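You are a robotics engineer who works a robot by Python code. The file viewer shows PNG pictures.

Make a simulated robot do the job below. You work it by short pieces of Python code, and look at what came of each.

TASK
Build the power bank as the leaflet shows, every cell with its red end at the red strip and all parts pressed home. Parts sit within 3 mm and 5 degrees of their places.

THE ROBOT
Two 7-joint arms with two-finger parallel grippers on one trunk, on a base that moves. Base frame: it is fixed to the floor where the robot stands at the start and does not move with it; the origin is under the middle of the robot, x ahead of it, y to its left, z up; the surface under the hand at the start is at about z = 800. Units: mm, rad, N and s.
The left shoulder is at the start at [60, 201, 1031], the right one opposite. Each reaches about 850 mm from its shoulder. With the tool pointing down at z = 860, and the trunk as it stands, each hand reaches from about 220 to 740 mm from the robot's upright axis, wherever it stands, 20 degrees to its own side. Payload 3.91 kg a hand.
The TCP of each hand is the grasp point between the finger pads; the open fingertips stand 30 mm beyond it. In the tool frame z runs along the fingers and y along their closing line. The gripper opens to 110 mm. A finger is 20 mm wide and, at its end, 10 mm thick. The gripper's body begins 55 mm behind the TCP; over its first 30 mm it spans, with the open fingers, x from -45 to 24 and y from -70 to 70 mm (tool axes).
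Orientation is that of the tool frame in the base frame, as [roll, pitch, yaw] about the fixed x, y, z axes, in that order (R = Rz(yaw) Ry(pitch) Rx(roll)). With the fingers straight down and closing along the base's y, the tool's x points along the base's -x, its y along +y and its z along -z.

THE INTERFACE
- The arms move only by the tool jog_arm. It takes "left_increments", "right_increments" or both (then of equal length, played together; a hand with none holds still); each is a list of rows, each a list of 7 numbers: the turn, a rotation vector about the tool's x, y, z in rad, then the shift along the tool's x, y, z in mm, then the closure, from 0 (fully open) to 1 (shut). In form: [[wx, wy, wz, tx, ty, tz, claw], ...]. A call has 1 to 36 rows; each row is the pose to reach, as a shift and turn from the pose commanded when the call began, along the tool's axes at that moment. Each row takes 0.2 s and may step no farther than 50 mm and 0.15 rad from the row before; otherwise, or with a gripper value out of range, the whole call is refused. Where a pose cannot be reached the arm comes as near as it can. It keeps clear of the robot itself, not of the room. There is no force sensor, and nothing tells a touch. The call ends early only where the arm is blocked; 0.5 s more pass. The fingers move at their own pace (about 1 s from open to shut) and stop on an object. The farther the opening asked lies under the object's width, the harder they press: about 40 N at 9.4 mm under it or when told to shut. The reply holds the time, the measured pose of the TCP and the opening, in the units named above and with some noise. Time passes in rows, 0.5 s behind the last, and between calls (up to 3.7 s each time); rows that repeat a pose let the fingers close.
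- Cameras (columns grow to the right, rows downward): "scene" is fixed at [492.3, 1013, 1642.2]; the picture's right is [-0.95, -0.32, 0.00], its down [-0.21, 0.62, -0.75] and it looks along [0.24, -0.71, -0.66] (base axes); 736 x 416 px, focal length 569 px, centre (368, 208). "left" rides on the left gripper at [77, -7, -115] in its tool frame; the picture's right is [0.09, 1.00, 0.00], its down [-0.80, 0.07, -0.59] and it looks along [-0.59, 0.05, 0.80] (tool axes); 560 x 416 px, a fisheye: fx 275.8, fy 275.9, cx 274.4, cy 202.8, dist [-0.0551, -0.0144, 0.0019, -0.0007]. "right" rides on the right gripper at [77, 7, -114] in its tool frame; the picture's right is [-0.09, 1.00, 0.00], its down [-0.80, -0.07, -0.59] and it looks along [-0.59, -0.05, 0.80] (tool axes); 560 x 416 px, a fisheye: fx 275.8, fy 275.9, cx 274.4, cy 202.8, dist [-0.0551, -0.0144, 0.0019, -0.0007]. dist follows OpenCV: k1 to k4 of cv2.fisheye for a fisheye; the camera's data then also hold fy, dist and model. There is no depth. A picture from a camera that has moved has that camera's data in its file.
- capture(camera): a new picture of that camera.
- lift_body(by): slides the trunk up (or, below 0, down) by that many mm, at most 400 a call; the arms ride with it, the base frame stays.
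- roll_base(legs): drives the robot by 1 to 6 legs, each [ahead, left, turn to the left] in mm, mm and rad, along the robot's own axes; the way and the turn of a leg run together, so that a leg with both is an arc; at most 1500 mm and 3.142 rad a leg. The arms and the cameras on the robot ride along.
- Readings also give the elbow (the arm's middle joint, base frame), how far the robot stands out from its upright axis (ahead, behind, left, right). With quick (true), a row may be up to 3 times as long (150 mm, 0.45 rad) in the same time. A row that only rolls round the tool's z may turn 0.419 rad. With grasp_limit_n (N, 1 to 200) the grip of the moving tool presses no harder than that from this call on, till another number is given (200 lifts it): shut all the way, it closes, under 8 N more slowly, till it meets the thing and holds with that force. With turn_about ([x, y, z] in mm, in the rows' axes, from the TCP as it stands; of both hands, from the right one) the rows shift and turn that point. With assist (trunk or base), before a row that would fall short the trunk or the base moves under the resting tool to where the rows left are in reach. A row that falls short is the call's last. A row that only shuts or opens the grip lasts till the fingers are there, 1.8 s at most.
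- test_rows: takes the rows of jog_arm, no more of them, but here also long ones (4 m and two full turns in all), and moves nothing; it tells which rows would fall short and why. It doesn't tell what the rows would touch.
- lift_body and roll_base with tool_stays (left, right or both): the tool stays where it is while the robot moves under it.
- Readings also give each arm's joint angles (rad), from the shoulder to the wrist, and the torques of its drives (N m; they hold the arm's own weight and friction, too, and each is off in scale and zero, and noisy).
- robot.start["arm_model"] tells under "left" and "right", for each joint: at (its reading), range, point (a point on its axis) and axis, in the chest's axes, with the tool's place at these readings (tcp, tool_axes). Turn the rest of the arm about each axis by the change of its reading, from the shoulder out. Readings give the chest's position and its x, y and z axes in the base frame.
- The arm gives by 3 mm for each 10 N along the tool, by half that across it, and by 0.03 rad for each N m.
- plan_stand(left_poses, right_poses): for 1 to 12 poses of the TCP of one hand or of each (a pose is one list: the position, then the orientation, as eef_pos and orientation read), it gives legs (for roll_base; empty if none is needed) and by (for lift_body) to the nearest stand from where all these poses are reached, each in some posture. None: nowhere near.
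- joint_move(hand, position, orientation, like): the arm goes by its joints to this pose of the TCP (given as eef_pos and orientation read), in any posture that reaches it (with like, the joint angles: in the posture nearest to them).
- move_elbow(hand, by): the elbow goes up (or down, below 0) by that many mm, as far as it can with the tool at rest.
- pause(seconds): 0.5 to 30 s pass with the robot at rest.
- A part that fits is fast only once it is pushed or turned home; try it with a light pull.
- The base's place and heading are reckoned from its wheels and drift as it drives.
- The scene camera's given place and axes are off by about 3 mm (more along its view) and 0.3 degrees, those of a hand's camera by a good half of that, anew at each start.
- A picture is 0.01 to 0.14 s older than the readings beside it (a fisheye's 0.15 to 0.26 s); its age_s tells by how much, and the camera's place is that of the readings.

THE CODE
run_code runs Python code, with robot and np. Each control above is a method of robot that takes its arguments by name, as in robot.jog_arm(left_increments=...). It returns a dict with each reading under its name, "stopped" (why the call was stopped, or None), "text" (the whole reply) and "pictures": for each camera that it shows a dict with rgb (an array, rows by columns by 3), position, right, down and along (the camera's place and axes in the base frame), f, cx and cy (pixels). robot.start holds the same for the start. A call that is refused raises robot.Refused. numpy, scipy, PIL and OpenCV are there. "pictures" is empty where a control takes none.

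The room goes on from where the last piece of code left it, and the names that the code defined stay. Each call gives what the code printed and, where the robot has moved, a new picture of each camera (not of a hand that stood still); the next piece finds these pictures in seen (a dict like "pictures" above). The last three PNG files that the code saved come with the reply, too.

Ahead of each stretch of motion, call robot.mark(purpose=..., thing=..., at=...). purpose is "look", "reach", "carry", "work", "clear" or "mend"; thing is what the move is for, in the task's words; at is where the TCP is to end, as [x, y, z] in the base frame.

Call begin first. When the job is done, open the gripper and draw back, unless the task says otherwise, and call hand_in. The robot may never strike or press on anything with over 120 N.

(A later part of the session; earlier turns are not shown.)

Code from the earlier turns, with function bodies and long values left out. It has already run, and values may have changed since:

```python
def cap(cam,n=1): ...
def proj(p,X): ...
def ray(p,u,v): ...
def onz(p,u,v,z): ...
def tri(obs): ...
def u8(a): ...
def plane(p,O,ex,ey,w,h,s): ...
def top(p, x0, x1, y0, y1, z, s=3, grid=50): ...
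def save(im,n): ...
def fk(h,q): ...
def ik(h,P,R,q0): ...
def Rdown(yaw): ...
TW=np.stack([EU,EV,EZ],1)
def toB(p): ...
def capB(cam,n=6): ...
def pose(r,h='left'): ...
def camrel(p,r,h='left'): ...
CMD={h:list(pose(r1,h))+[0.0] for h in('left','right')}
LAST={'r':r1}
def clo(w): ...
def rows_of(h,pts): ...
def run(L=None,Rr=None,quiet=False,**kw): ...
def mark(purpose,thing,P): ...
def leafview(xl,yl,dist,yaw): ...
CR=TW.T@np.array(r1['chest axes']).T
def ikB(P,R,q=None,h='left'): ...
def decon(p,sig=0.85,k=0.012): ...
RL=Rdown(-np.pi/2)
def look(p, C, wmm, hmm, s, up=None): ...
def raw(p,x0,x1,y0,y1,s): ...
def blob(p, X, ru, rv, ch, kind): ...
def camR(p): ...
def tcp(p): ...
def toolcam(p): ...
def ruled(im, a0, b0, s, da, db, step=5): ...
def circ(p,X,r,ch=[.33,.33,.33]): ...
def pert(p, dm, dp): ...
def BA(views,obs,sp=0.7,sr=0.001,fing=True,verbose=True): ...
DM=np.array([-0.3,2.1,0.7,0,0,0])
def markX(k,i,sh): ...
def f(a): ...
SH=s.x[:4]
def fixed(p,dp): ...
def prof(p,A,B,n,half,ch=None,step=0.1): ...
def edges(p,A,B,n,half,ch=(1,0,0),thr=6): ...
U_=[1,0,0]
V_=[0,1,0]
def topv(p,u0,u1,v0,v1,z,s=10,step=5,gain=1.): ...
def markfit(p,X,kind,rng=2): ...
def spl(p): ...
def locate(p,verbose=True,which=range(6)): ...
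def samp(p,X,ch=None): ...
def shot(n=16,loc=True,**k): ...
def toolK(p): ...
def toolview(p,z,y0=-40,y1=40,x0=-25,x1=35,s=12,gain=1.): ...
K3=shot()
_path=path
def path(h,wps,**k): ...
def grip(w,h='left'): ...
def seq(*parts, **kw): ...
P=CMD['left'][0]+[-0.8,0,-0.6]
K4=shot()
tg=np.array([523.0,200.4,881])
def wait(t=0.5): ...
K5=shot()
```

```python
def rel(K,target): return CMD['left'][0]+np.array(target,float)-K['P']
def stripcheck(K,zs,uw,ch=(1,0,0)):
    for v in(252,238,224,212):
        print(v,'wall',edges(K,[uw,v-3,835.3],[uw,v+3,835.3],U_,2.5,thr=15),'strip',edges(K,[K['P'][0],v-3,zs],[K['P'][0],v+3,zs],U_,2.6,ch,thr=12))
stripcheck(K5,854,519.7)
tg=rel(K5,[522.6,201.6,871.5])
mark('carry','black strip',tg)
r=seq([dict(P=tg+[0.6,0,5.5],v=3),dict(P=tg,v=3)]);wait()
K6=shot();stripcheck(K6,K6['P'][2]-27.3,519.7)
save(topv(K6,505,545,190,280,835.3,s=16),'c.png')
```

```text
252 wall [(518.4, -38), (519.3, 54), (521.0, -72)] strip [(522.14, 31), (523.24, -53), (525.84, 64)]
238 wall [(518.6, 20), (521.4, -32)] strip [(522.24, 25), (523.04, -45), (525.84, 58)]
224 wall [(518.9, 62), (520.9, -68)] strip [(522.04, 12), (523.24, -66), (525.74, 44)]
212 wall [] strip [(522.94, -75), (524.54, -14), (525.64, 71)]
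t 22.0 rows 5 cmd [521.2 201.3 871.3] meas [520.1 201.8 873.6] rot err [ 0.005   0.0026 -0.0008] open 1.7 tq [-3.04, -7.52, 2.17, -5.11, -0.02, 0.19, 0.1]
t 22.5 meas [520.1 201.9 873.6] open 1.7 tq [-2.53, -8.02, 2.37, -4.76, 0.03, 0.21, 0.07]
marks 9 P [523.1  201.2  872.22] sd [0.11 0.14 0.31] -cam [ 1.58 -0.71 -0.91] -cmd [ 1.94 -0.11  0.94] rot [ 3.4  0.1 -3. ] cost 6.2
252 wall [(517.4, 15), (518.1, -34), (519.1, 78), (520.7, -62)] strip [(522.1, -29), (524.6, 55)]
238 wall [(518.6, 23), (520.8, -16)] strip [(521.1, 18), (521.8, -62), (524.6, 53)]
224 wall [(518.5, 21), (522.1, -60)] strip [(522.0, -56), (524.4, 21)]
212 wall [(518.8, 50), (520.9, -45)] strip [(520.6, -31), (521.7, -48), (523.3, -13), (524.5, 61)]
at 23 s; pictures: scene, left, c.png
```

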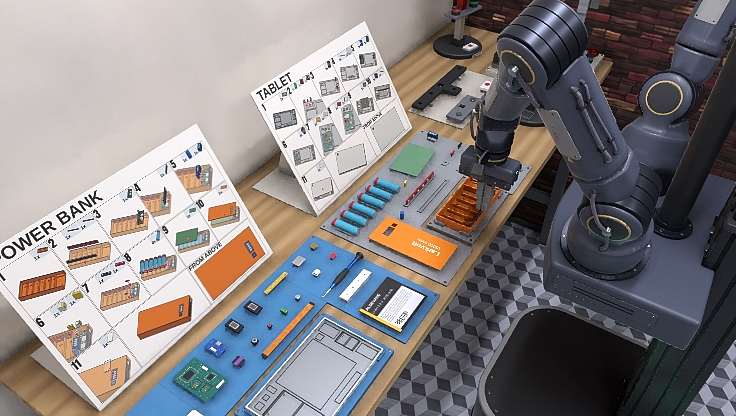

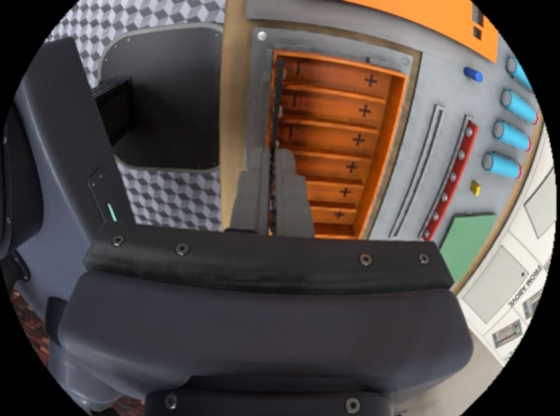

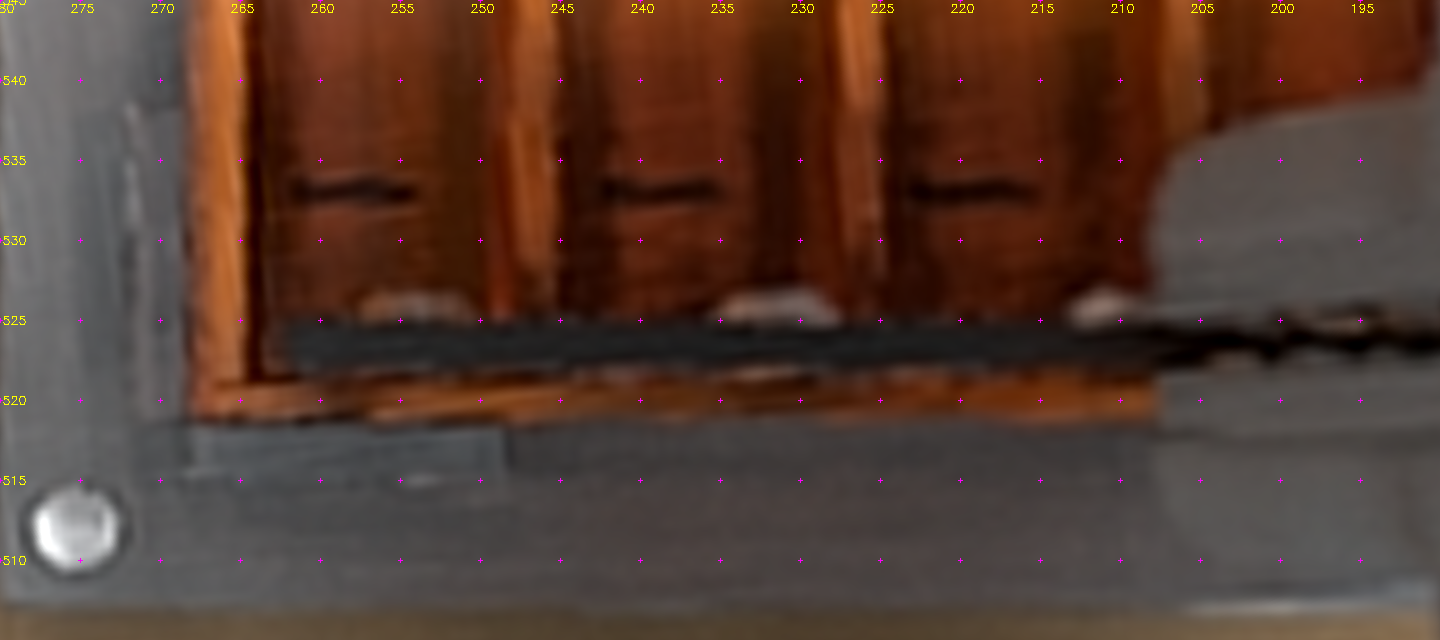

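```python
tg=rel(K6,[522.35,201.5,865.7])
mark('carry','black strip',tg)
r=seq([dict(P=tg+[0,0,4],v=2),dict(P=tg,v=2)]);wait()
K7=shot();stripcheck(K7,K7['P'][2]-27.3,519.7)
save(topv(K7,505,545,190,280,835.3,s=16,gain=1.3),'c.png')
```

```text
t 24.0 rows 5 cmd [520.4 201.6 864.8] meas [519.4 202.3 865.2] rot err [ 0.006   0.0006 -0.0008] open 1.7 tq [-3.01, -7.27, 2.25, -3.9, 0.21, 0.27, 0.07]
t 24.5 meas [519.3 202.1 865.1] open 1.7 tq [-2.76, -7.65, 2.39, -3.71, 0.28, 0.35, 0.06]
marks 8 P [522.33 202.53 865.24] sd [0.13 0.15 0.34] -cam [ 1.59 -0.92  0.75] -cmd [1.92 0.92 0.49] rot [ 2.6 -0.7 -3.5] cost 5.4
252 wall [(519.0, 52), (521.1, -74)] strip [(521.03, -78), (523.63, 58)]
238 wall [(518.7, 63), (521.0, -99)] strip [(521.03, -96), (523.93, 41)]
224 wall [(518.4, 20), (521.1, -46)] strip [(521.03, -47), (523.43, 20)]
212 wall [(520.9, -56)] strip [(520.83, -50), (522.33, -22), (523.43, 68)]
at 24 s; pictures: scene, left, c.png
```

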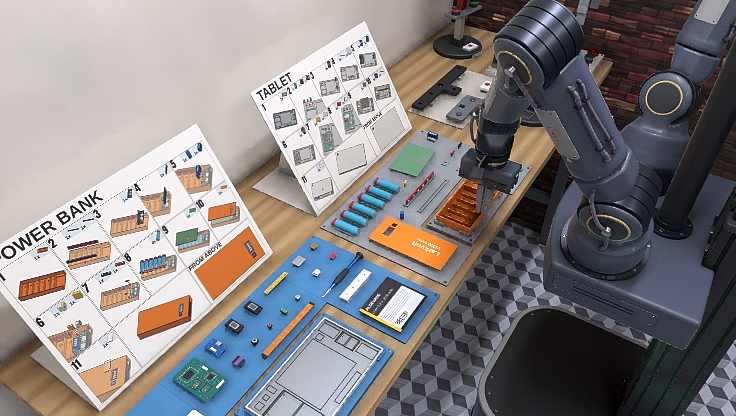

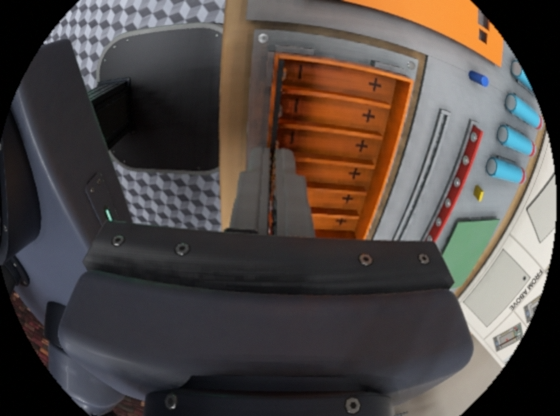

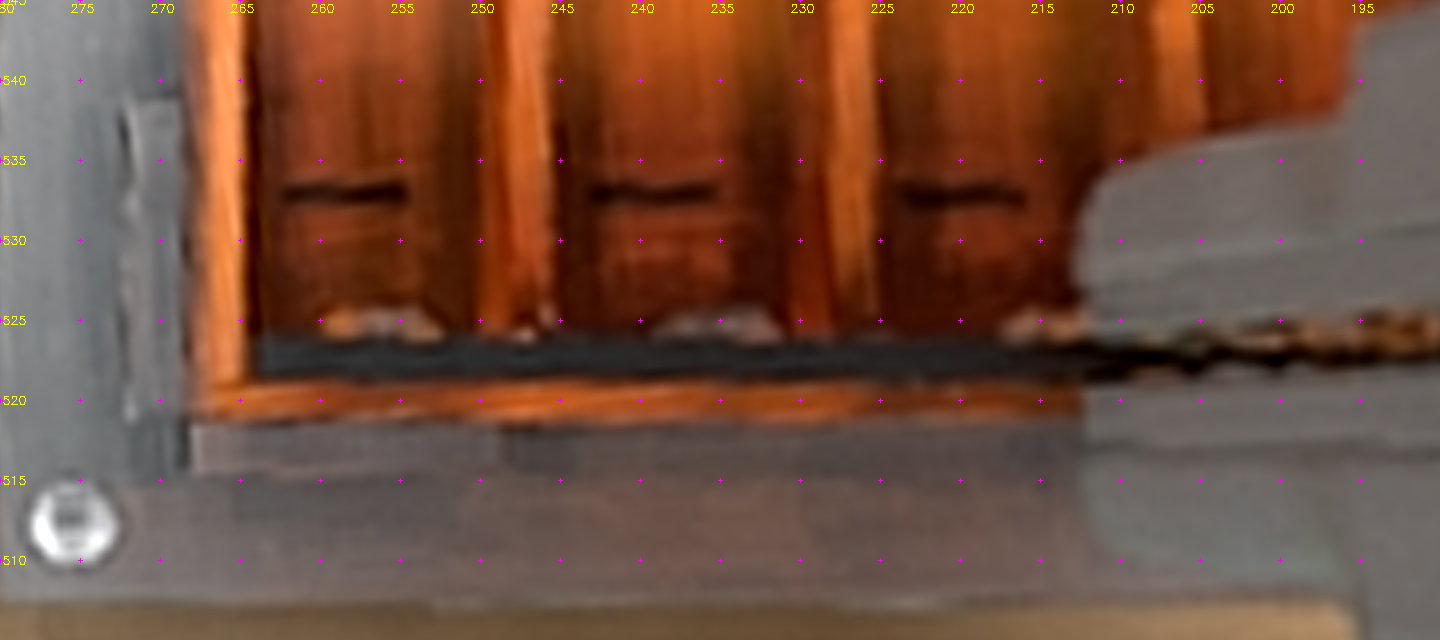

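```python
P=CMD['left'][0]+[0,0,1.5]
mark('carry','black strip',P)
r=run([(P,RL,clo(9))]);wait(0.8)
K8=shot()
save(topv(K8,505,545,130,280,835.3,s=10,gain=1.3),'c.png')
save(np.hstack([raw(K7,240,320,40,160,9),raw(K8,240,320,40,160,9)])*1.3,'a.png')
S=capB('scene',8);save(raw(S,420,520,160,245,12),'b.png')
```

```text
t 25.2 rows 1 cmd [520.4 201.6 866.3] meas [519.2 201.6 866.5] rot err [ 0.006   0.0026 -0.0008] open 9.7 tq [-2.34, -7.32, 2.37, -5.0, 0.11, 0.26, 0.04]
t 26.0 meas [519.4 201.5 866.4] open 9.7 tq [-2.71, -7.79, 2.34, -4.59, 0.02, 0.19, 0.07]
marks 8 P [521.85 202.4  866.88] sd [0.12 0.12 0.29] -cam [2.25 0.44 0.12] -cmd [1.44 0.79 0.62] rot [ 1.7  1.4 -2.5] cost 4.2
at 26 s; pictures: scene, left, c.png, a.png, b.png
```

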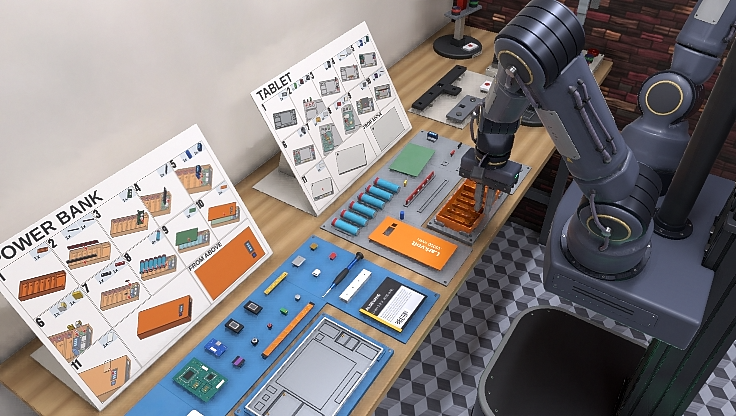

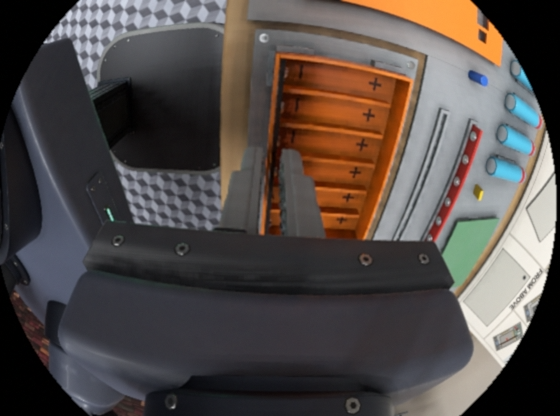

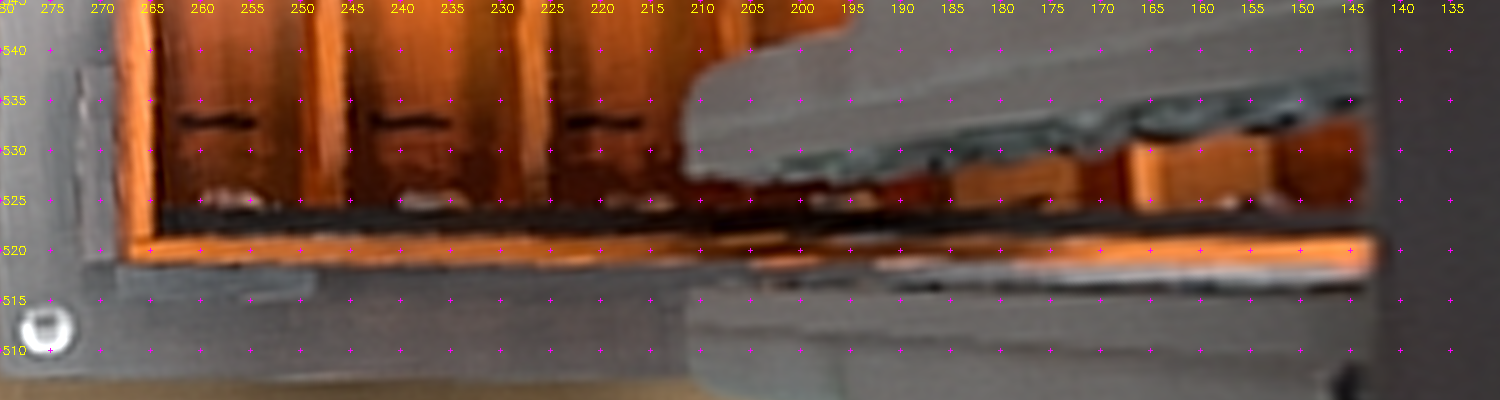

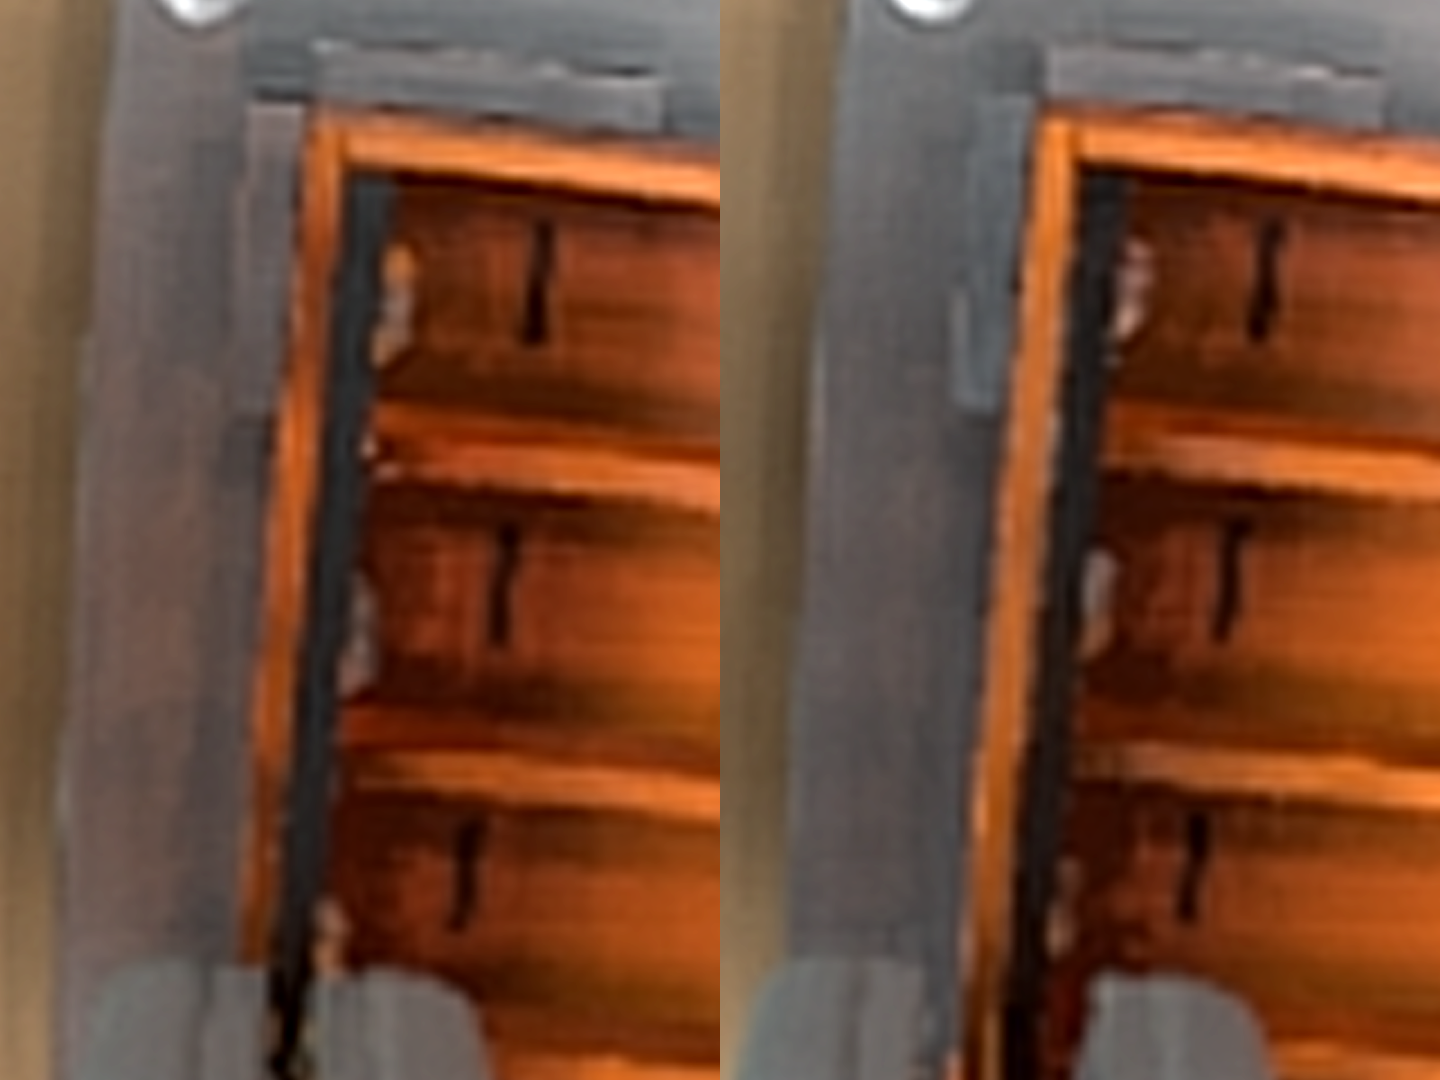

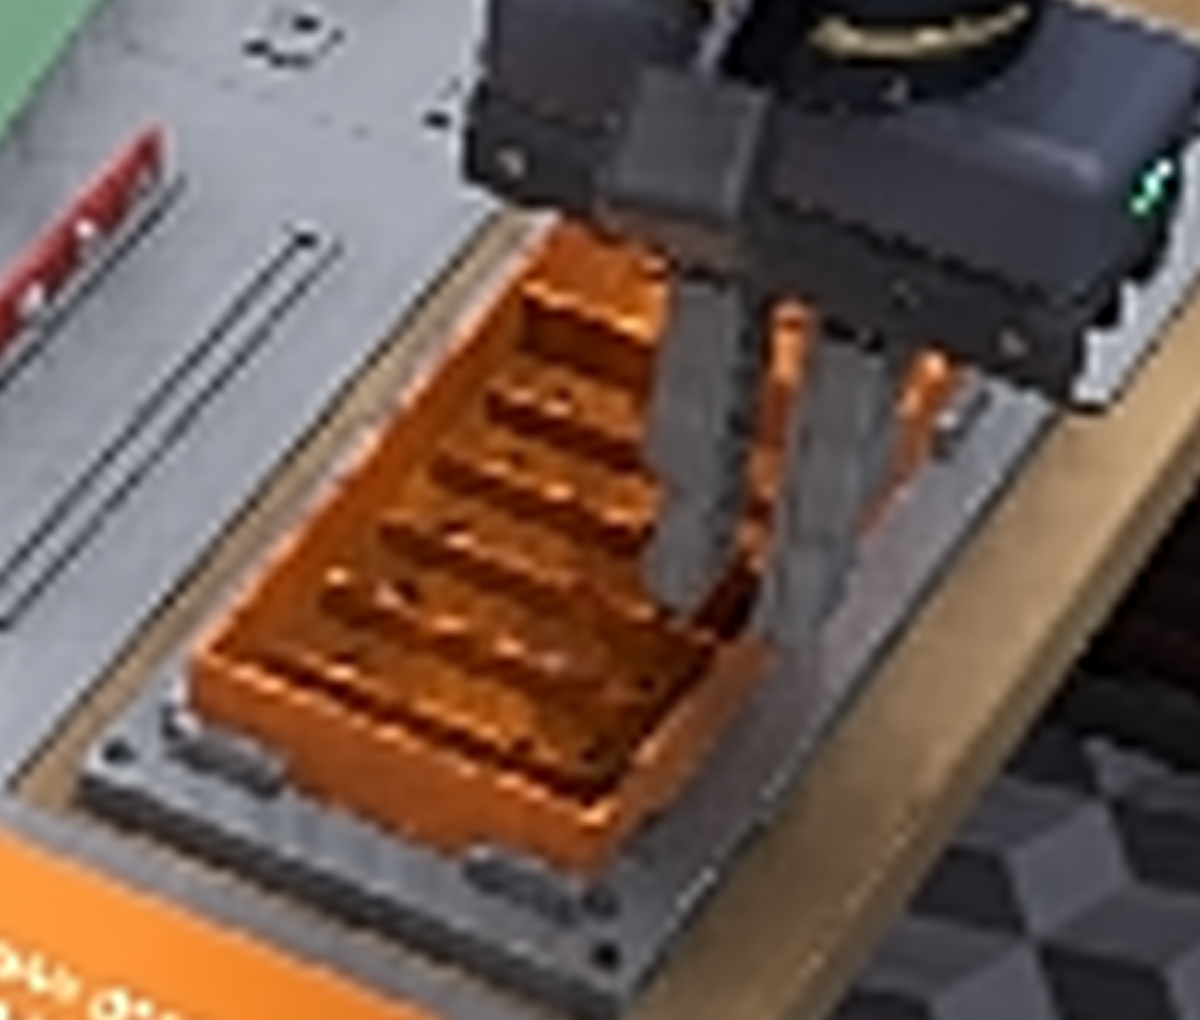

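```python
A=rel(K8,[519.6,201.5,864.0]);B=A+[0,0,-4.0]
mark('work','black strip',B)
c=CMD['left'][2]
r=run([(A+[0,0,2],RL,c),(A,RL,c),(A,RL,clo(3.2)),(A+[0,0,-2],RL,clo(3.2)),(B,RL,clo(3.2))]);wait()
K9=shot()
save(topv(K9,505,545,130,280,835.3,s=10,gain=1.3),'c.png')
```

```text
t 28.1 rows 5 cmd [518.2 200.7 859.4] meas [516.4 200.7 860.3] rot err [-0.002  -0.0016 -0.0018] open 3.8 tq [-3.05, -7.69, 2.14, -4.74, -0.03, 0.15, 0.09]
t 28.6 meas [516.5 200.6 860.5] open 3.8 tq [-2.74, -8.1, 2.31, -4.5, 0.03, 0.19, 0.07]
marks 8 P [520.17 200.65 860.52] sd [0.15 0.13 0.35] -cam [1.7  0.03 0.5 ] -cmd [ 2.01 -0.06  1.14] rot [-2.6 -1.9 -1.3] cost 21.5
at 29 s; pictures: scene, left, c.png
```

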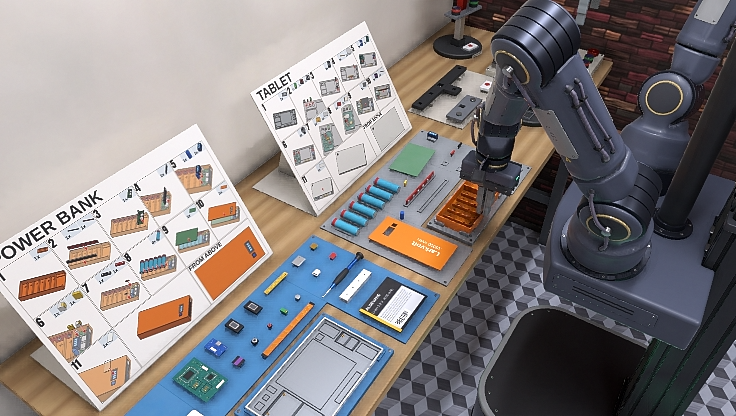

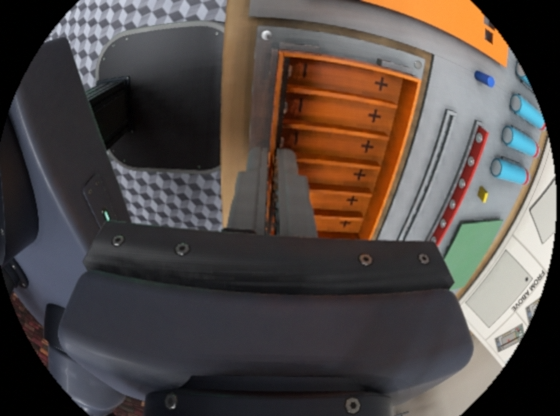

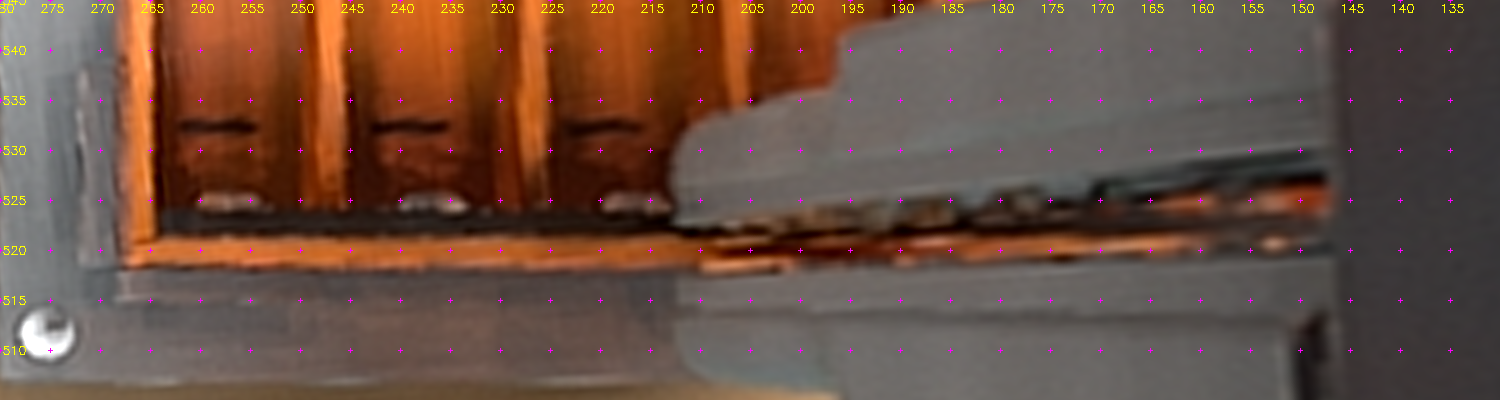

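```python
def force(r,r0):
    # vertical force estimate from the change of the joint torques
    q=np.array(r['left_joint angles']);J=np.zeros((3,7))
    for i in range(7):
        d=np.zeros(7);d[i]=1e-4;J[:,i]=CR@(fk('left',q+d)[0]-fk('left',q)[0])/1e-4/1000
    dt=np.array(r['left_joint torques'])-np.array(r0['left_joint torques']);w=1/np.array([.3,.4,.2,.25,.06,.06,.05])
    return np.round(-np.linalg.lstsq(J.T*w[:,None],dt*w,rcond=None)[0],1)
r0=LAST['r'];B=CMD['left'][0]+[-0.3,0,-6.5];c=CMD['left'][2]
mark('work','black strip',B)
r=seq([dict(P=B,v=2.2)]);r=wait();print('F',force(r,r0))
K10=shot()
save(topv(K10,505,545,130,280,835.3,s=10,gain=1.3),'c.png')
```

```text
t 29.7 rows 5 cmd [517.9 200.7 852.9] meas [516.3 200.1 859.6] rot err [-0.     -0.0046 -0.0038] open 3.4 tq [-1.01, -4.55, 0.76, -3.3, -0.04, -0.02, 0.01]
t 30.2 meas [516.5 200.  859.6] open 3.4 tq [-1.33, -4.47, 0.64, -3.11, -0.09, -0.06, 0.06]
F [-1.4  0.7 16.9]
marks 8 P [519.57 200.53 859.3 ] sd [0.13 0.12 0.3 ] -cam [ 1.58  0.08 -0.44] -cmd [ 1.71 -0.18  6.42] rot [-1.3 -6.3 -2.9] cost 4.8
at 30 s; pictures: scene, c.png
```

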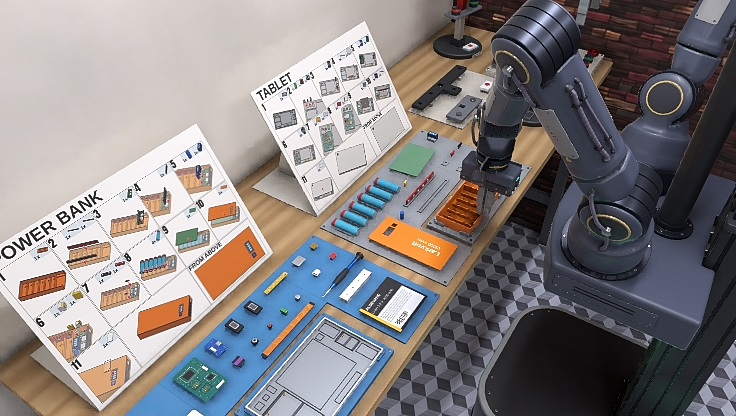

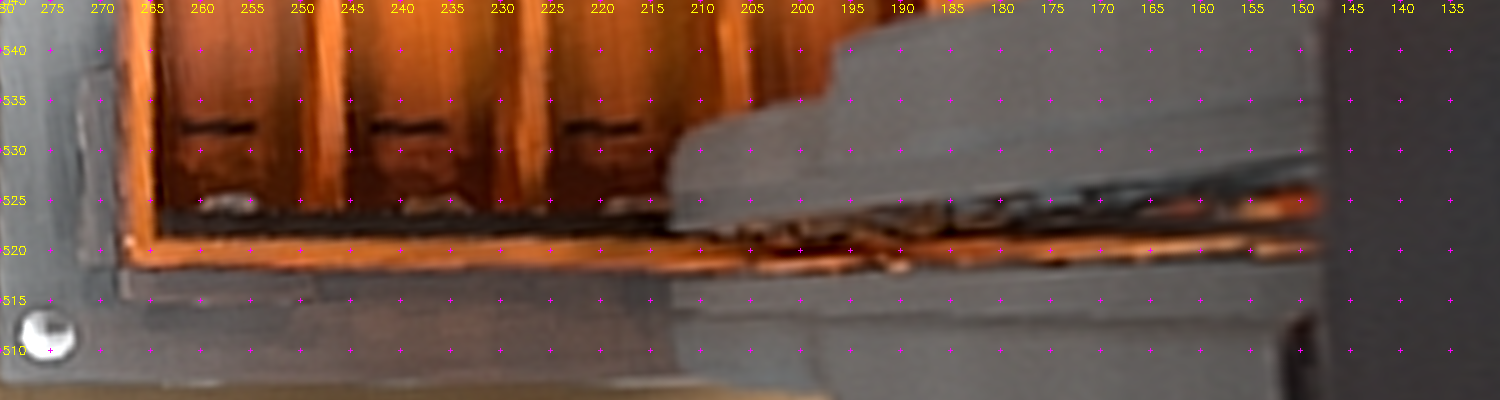

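```python
B=CMD['left'][0]+[0,0,-4.0]
mark('work','black strip',B)
r=seq([dict(P=B,v=3)]);print('F',force(r,r0))
K11=shot()
tg=np.array([681.9,182.3,857])
mark('reach','red strip',tg)
r=seq([dict(P=[B[0],B[1],868],v=8),dict(P=[B[0]+12,200,880],v=14,c=clo(14)),dict(P=[660,184,880],v=40),dict(P=tg+[0,0,8],v=16),dict(P=tg,v=6)]);wait()
K12=shot()
save(ruled(plane(K12,[524,272,845],[0,-1,0],[0,0,-1],150,35,10),272,845,10,-1,-1),'b.png')
save(topv(K12,660,705,110,265,821.1,gain=1.3),'a.png')
print('red',edges(K12,[683,222,821.1],[683,232,821.1],U_,6,(1,-1,0)),edges(K12,[682,248,821.1],[683.6,248,821.1],V_,6,(1,-1,0),8),edges(K12,[682,120,821.1],[683.6,120,821.1],V_,6,(1,-1,0),8))
```

```text
t 31.0 rows 3 cmd [517.9 200.7 848.9] meas [516.5 199.9 859.4] rot err [-0.002  -0.0086 -0.0028] open 3.4 tq [0.22, -1.57, -1.11, -1.22, -0.21, -0.14, 0.06]
F [-2.3  0.6 32.6]
marks 8 P [519.54 200.49 858.72] sd [0.13 0.14 0.3 ] -cam [0.27 0.1  0.77] -cmd [ 1.69 -0.22  9.85] rot [ -1.  -10.6  -4.7] cost 4.2
t 33.9 rows 12 cmd [681.9 182.3 857. ] meas [679.8 182.7 857.1] rot err [ 0.      0.0006 -0.0018] open 13.8 tq [-4.29, -12.56, 3.47, -5.83, -0.04, 0.1, 0.02]
t 34.4 meas [679.9 182.8 857. ] open 13.8 tq [-4.71, -12.99, 3.68, -5.55, 0.03, 0.2, 0.08]
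marks 6 P [682.57 182.86 856.58] sd [0.45 0.2  0.51] -cam [1.26 0.   0.1 ] -cmd [ 0.67  0.56 -0.42] rot [-2.5  1.9 -1.7] cost 3.0
red [(681.5, 66), (685.0, -64)] [(246.0, -51)] [(119.2, 32)]
at 34 s; pictures: scene, left, b.png, a.png
```

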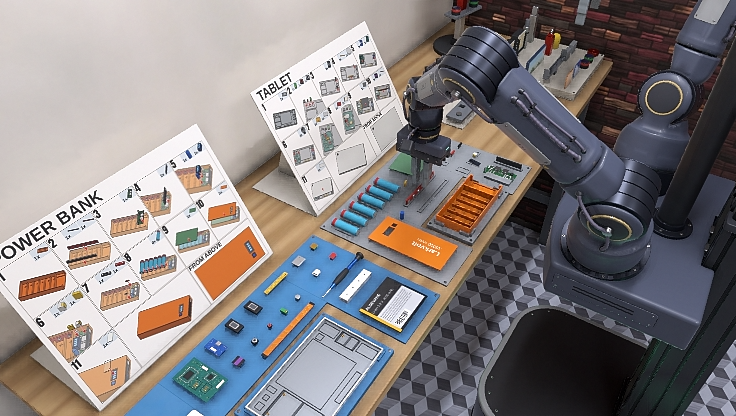

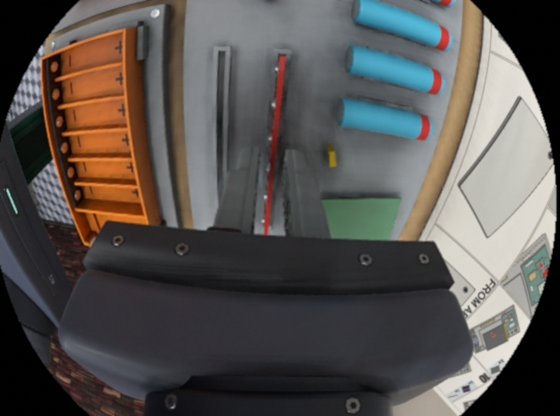

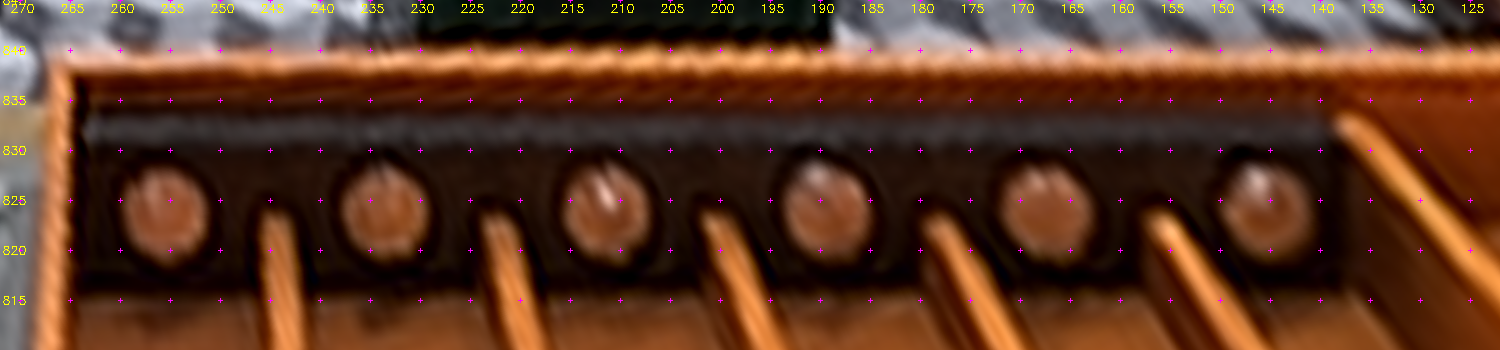

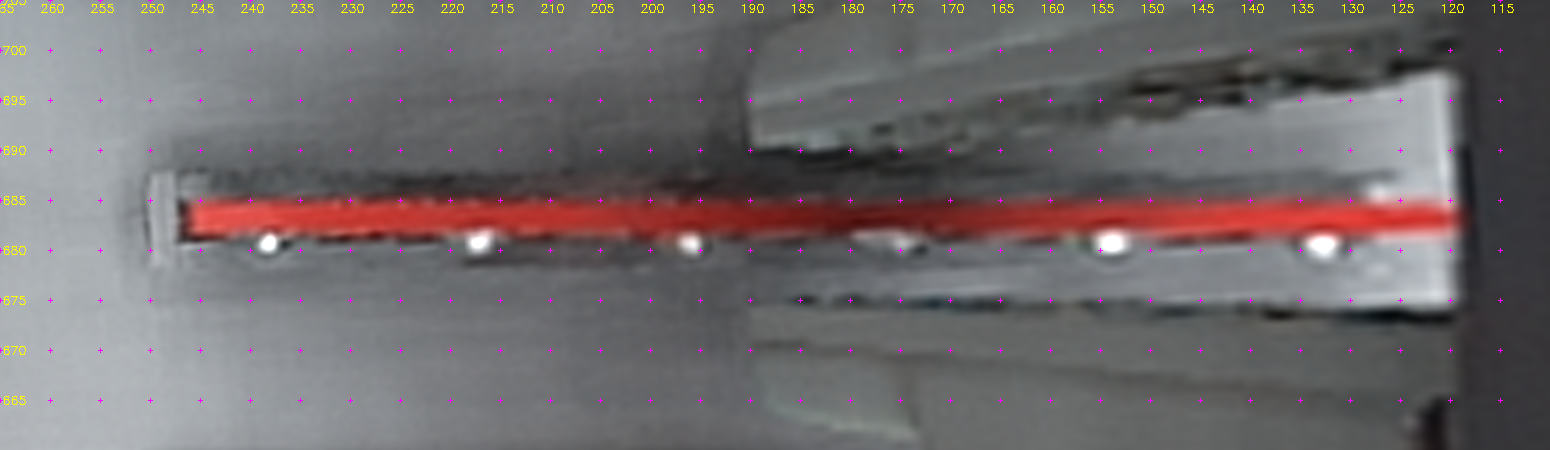

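```python
P=rel(K12,[683.2,182.8,847.9])
mark('reach','red strip',P)
r=seq([dict(P=P,v=4)],0)
tg=np.array([592.2,200.2,880.5])
mark('carry','red strip',tg)
r=seq([dict(P=P+[0,0,14],v=9),dict(P=[665,186,887],v=22),dict(P=[603,199,887],v=26),dict(P=tg,v=9)]);wait()
K=shot();stripcheck(K,K['P'][2]-27.5,597.7,(1,-1.5,0))
save(toolview(K,27.5,y0=-25,y1=25,x0=-60,x1=80,s=9,gain=1.3),'b.png')
save(topv(K,570,615,130,280,835.3,s=10),'c.png')
```

```text
t 36.0 rows 5 cmd [682.5 182.2 848.3] meas [680.7 181.9 848.6] rot err [ 0.      0.0026 -0.0018] open 1.6 tq [-4.73, -13.2, 3.69, -5.45, 0.03, 0.17, 0.06]
t 38.1 rows 9 cmd [592.2 200.2 880.5] meas [590.6 200.4 882.5] rot err [ 0.      0.0026 -0.0018] open 1.6 tq [-3.64, -9.54, 2.87, -5.42, 0.02, 0.18, 0.08]
t 38.6 meas [590.8 200.4 882.6] open 1.6 tq [-3.44, -9.61, 3.02, -5.55, 0.03, 0.21, 0.07]
marks 9 P [593.04 200.07 880.82] sd [0.1  0.14 0.34] -cam [ 0.93 -1.21 -0.87] -cmd [ 0.84 -0.13  0.32] rot [-1.4  2.9 -2.3] cost 4.4
252 wall [(595.6, 49), (596.7, -81), (598.5, -27)] strip [(591.54, 48), (594.64, -53)]
238 wall [(595.5, 58), (596.8, -73), (598.7, -28)] strip [(591.54, 73), (594.84, -48)]
224 wall [(595.7, 56), (596.7, -70), (598.8, -36)] strip [(591.84, 23), (594.54, -40)]
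212 wall [(595.3, 59), (596.9, -49), (598.8, -25)] strip [(591.34, 67), (594.64, -38)]
at 39 s; pictures: scene, left, b.png, c.png
```

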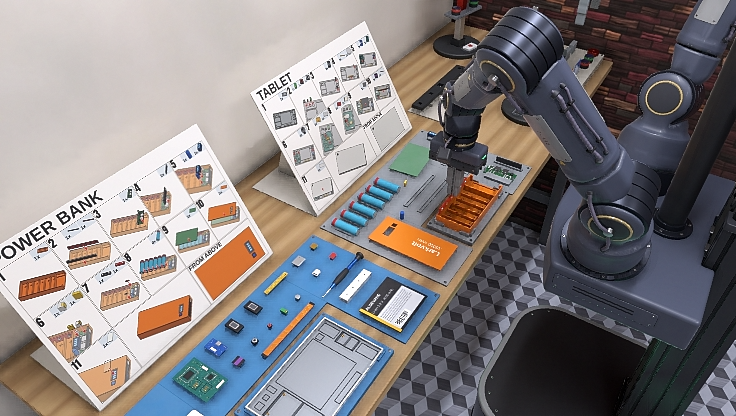

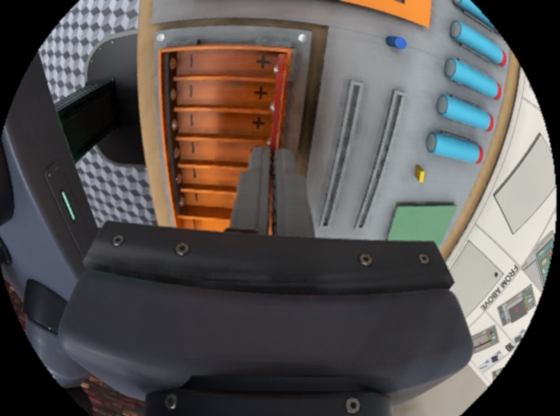

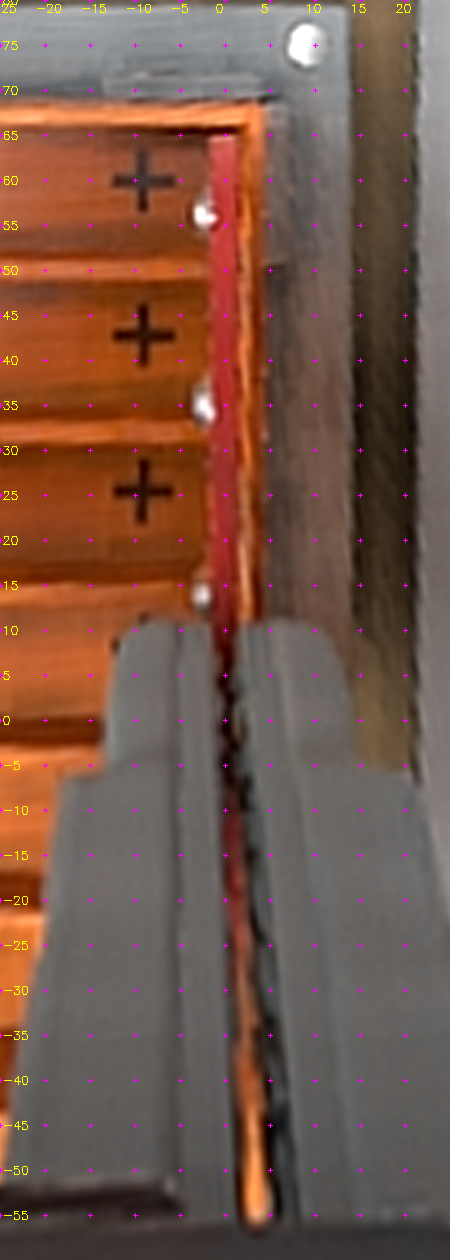

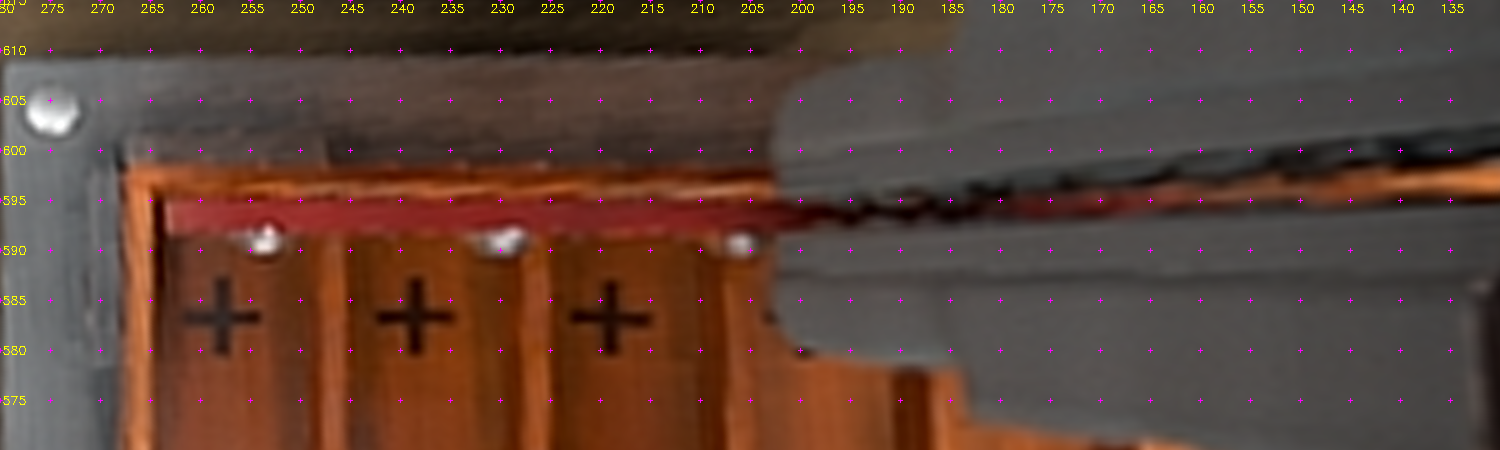

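```python
tg=rel(K,[595.1,200.0,865.7])
mark('carry','red strip',tg)
r0=LAST['r']
r=seq([dict(P=tg+[-0.8,0,9],v=3),dict(P=tg+[0,0,5],v=2.5),dict(P=tg,v=2.5)]);r=wait();print(force(r,r0))
K=shot();stripcheck(K,K['P'][2]-27.5,597.7,(1,-1.5,0))
save(topv(K,575,615,190,280,835.3,s=16),'c.png')
```

```text
t 40.3 rows 8 cmd [594.3 200.1 865.4] meas [592.3 199.1 868. ] rot err [ 0.      0.0026 -0.0018] open 1.6 tq [-3.25, -10.35, 2.73, -4.82, -0.04, 0.12, 0.03]
t 40.8 meas [592.3 199.4 868.1] open 1.6 tq [-3.6, -10.21, 2.99, -5.27, 0.08, 0.24, 0.08]
[ 0.4 -0.  -0.7]
marks 9 P [594.5  200.37 866.19] sd [0.09 0.14 0.32] -cam [ 0.79 -0.31 -1.2 ] -cmd [0.24 0.24 0.81] rot [-0.2  3.1 -1.5] cost 6.4
252 wall [(596.4, -27), (598.7, -58)] strip [(592.8, 36), (595.8, -43)]
238 wall [(595.7, -17), (596.9, -27), (598.7, -59)] strip [(593.0, 76), (595.9, -32)]
224 wall [(595.7, 17), (596.5, -36), (598.8, -47)] strip [(593.2, 29), (595.6, -46)]
212 wall [(595.8, 37), (596.8, -65), (598.7, -20)] strip [(592.8, 57), (595.8, -41)]
at 41 s; pictures: scene, left, c.png
```

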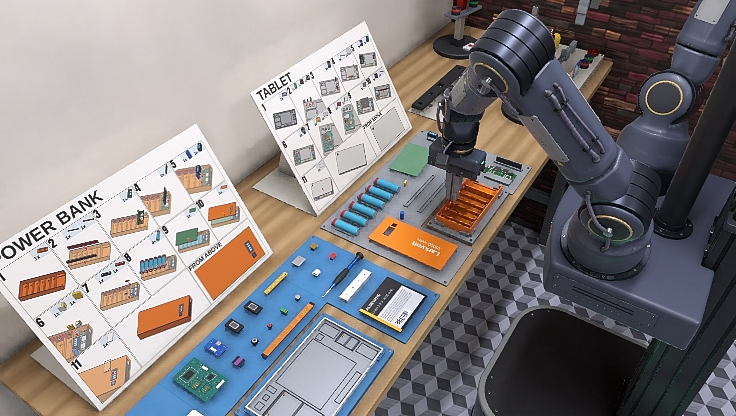

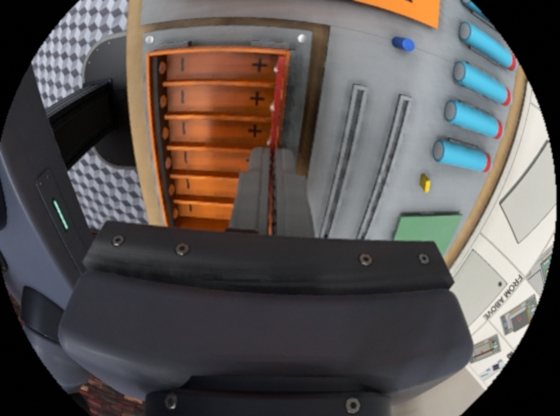

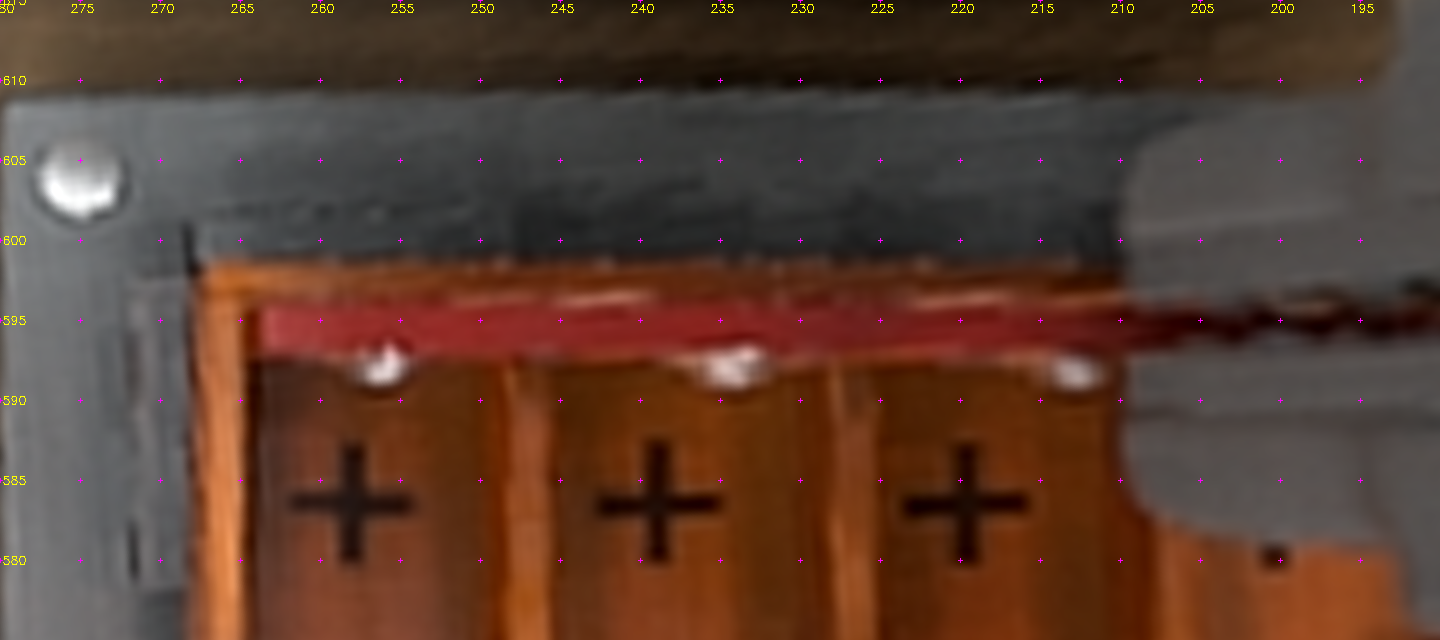

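```python
P=CMD['left'][0]+[0.6,0,-0.6]
mark('carry','red strip',P)
r=run([(P,RL,1.0),(P,RL,clo(9))])
A=rel(K,[597.7,200.5,866.0]) if False else P+[2.9,0,0.3]
mark('work','red strip',A)
r=seq([dict(P=A,v=2)]);r0=wait()
K=shot()
save(topv(K,575,615,130,280,835.3,s=10),'c.png')
```

```text
t 41.7 rows 2 cmd [594.9 200.1 864.8] meas [593.9 199.8 866.5] rot err [ 0.      0.0026 -0.0018] open 9.8 tq [-3.55, -10.43, 2.98, -4.95, 0.02, 0.18, 0.09]
t 42.6 rows 3 cmd [597.8 200.1 865.1] meas [597.8 200.2 866.5] rot err [-0.      0.0046  0.0012] open 9.8 tq [-3.96, -9.83, 2.88, -5.34, 0.0, 0.26, 0.04]
t 43.1 meas [597.7 200.3 866.5] open 9.8 tq [-3.57, -10.35, 2.98, -5.0, 0.04, 0.2, 0.08]
marks 9 P [598.35 199.83 865.2 ] sd [0.09 0.12 0.3 ] -cam [-0.31 -0.06 -0.27] -cmd [ 0.59 -0.31  0.12] rot [-1.1  2.5 -1.8] cost 4.4
at 43 s; pictures: scene, left, c.png
```

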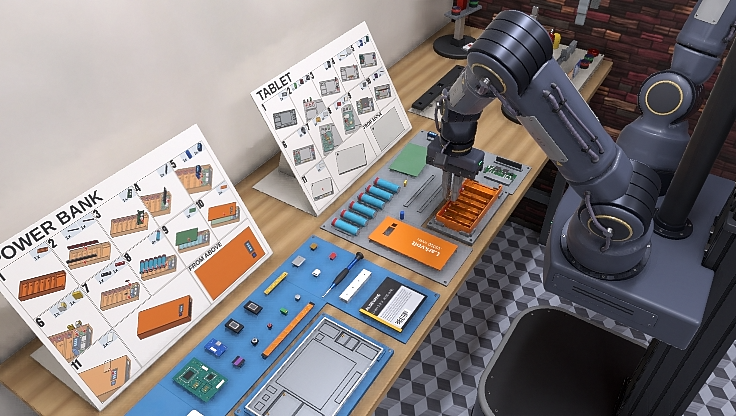

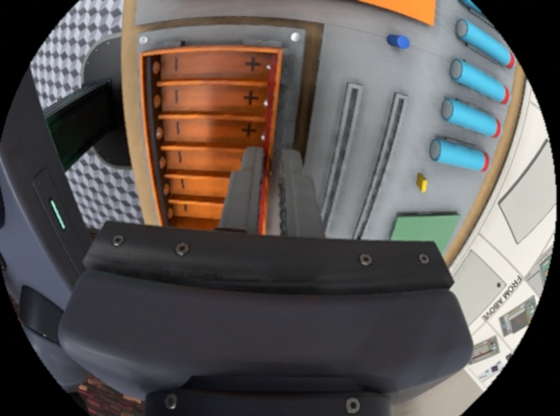

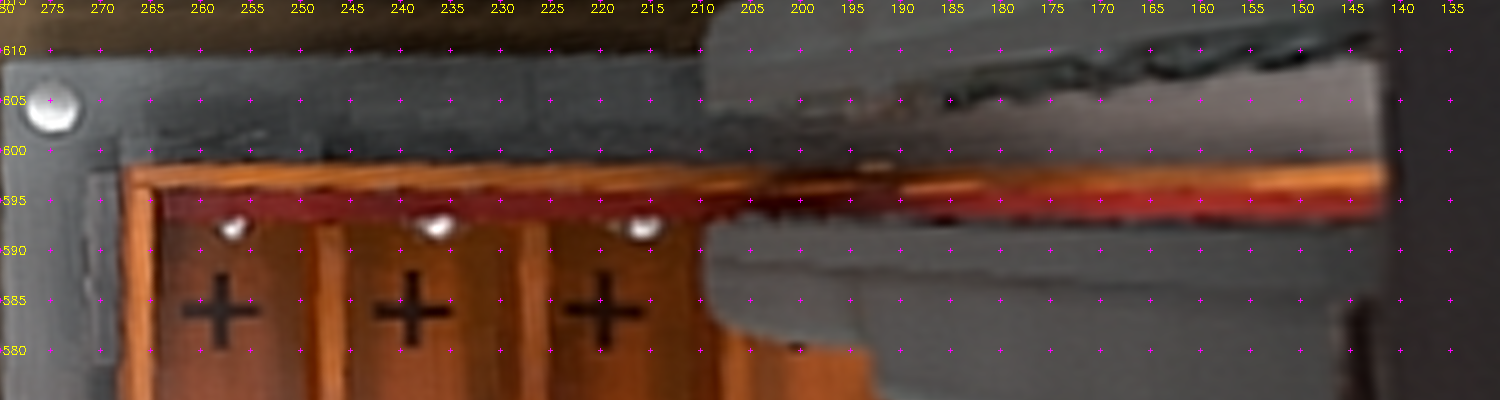

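```python
A=rel(K,[597.6,200.3,863.3]);B=A+[0,0,-13.3];c=CMD['left'][2];c2=clo(3.2)
mark('work','red strip',B)
r=run([(A,RL,c),(A,RL,c2)]+[(A+[0,0,-d],RL,c2) for d in(2.5,5,8,11,13.3,13.3)]);print('F',force(r,r0))
K=shot()
tg=np.array([570,66,878])
mark('reach','circuit board',tg)
r=seq([dict(P=[B[0],B[1],868],v=8),dict(P=[595,185,880],v=14,c=clo(80)),dict(P=tg,v=30)]);wait()
K20=shot(24)
save(topv(K20,505,610,85,160,819,s=13),'a.png')
save(topv(K20,500,660,-30,75,810,s=9),'b.png')
```

```text
t 45.2 rows 8 cmd [597.  200.6 849.9] meas [595.6 200.5 859.2] rot err [ 0.004   0.0026 -0.0028] open 3.9 tq [-1.84, -3.43, 0.75, -2.19, 0.24, -0.39, 0.03]
F [-0.7  2.9 22.2]
marks 9 P [597.15 200.47 858.58] sd [0.09 0.13 0.32] -cam [ 0.32  0.25 -0.35] -cmd [ 0.14 -0.14  8.7 ] rot [ 2.1  3.1 -3.3] cost 7.7
t 47.6 rows 10 cmd [570.  66. 878.] meas [570.   65.6 880. ] rot err [ 0.003  -0.0006  0.0002] open 79.6 tq [-3.21, -11.01, 3.37, -5.24, -0.04, 0.11, 0.04]
t 48.1 meas [570.2  65.9 879.9] open 79.6 tq [-3.58, -11.24, 3.33, -5.42, 0.03, 0.16, 0.05]
marks 2 P [570.52  66.39 878.49] sd [0.12 0.13 0.63] -cam [ 0.49 -0.03 -0.32] -cmd [0.52 0.39 0.49] rot [ 1.2 -0.8 -0.2] cost 0.4
at 48 s; pictures: scene, left, a.png, b.png
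```

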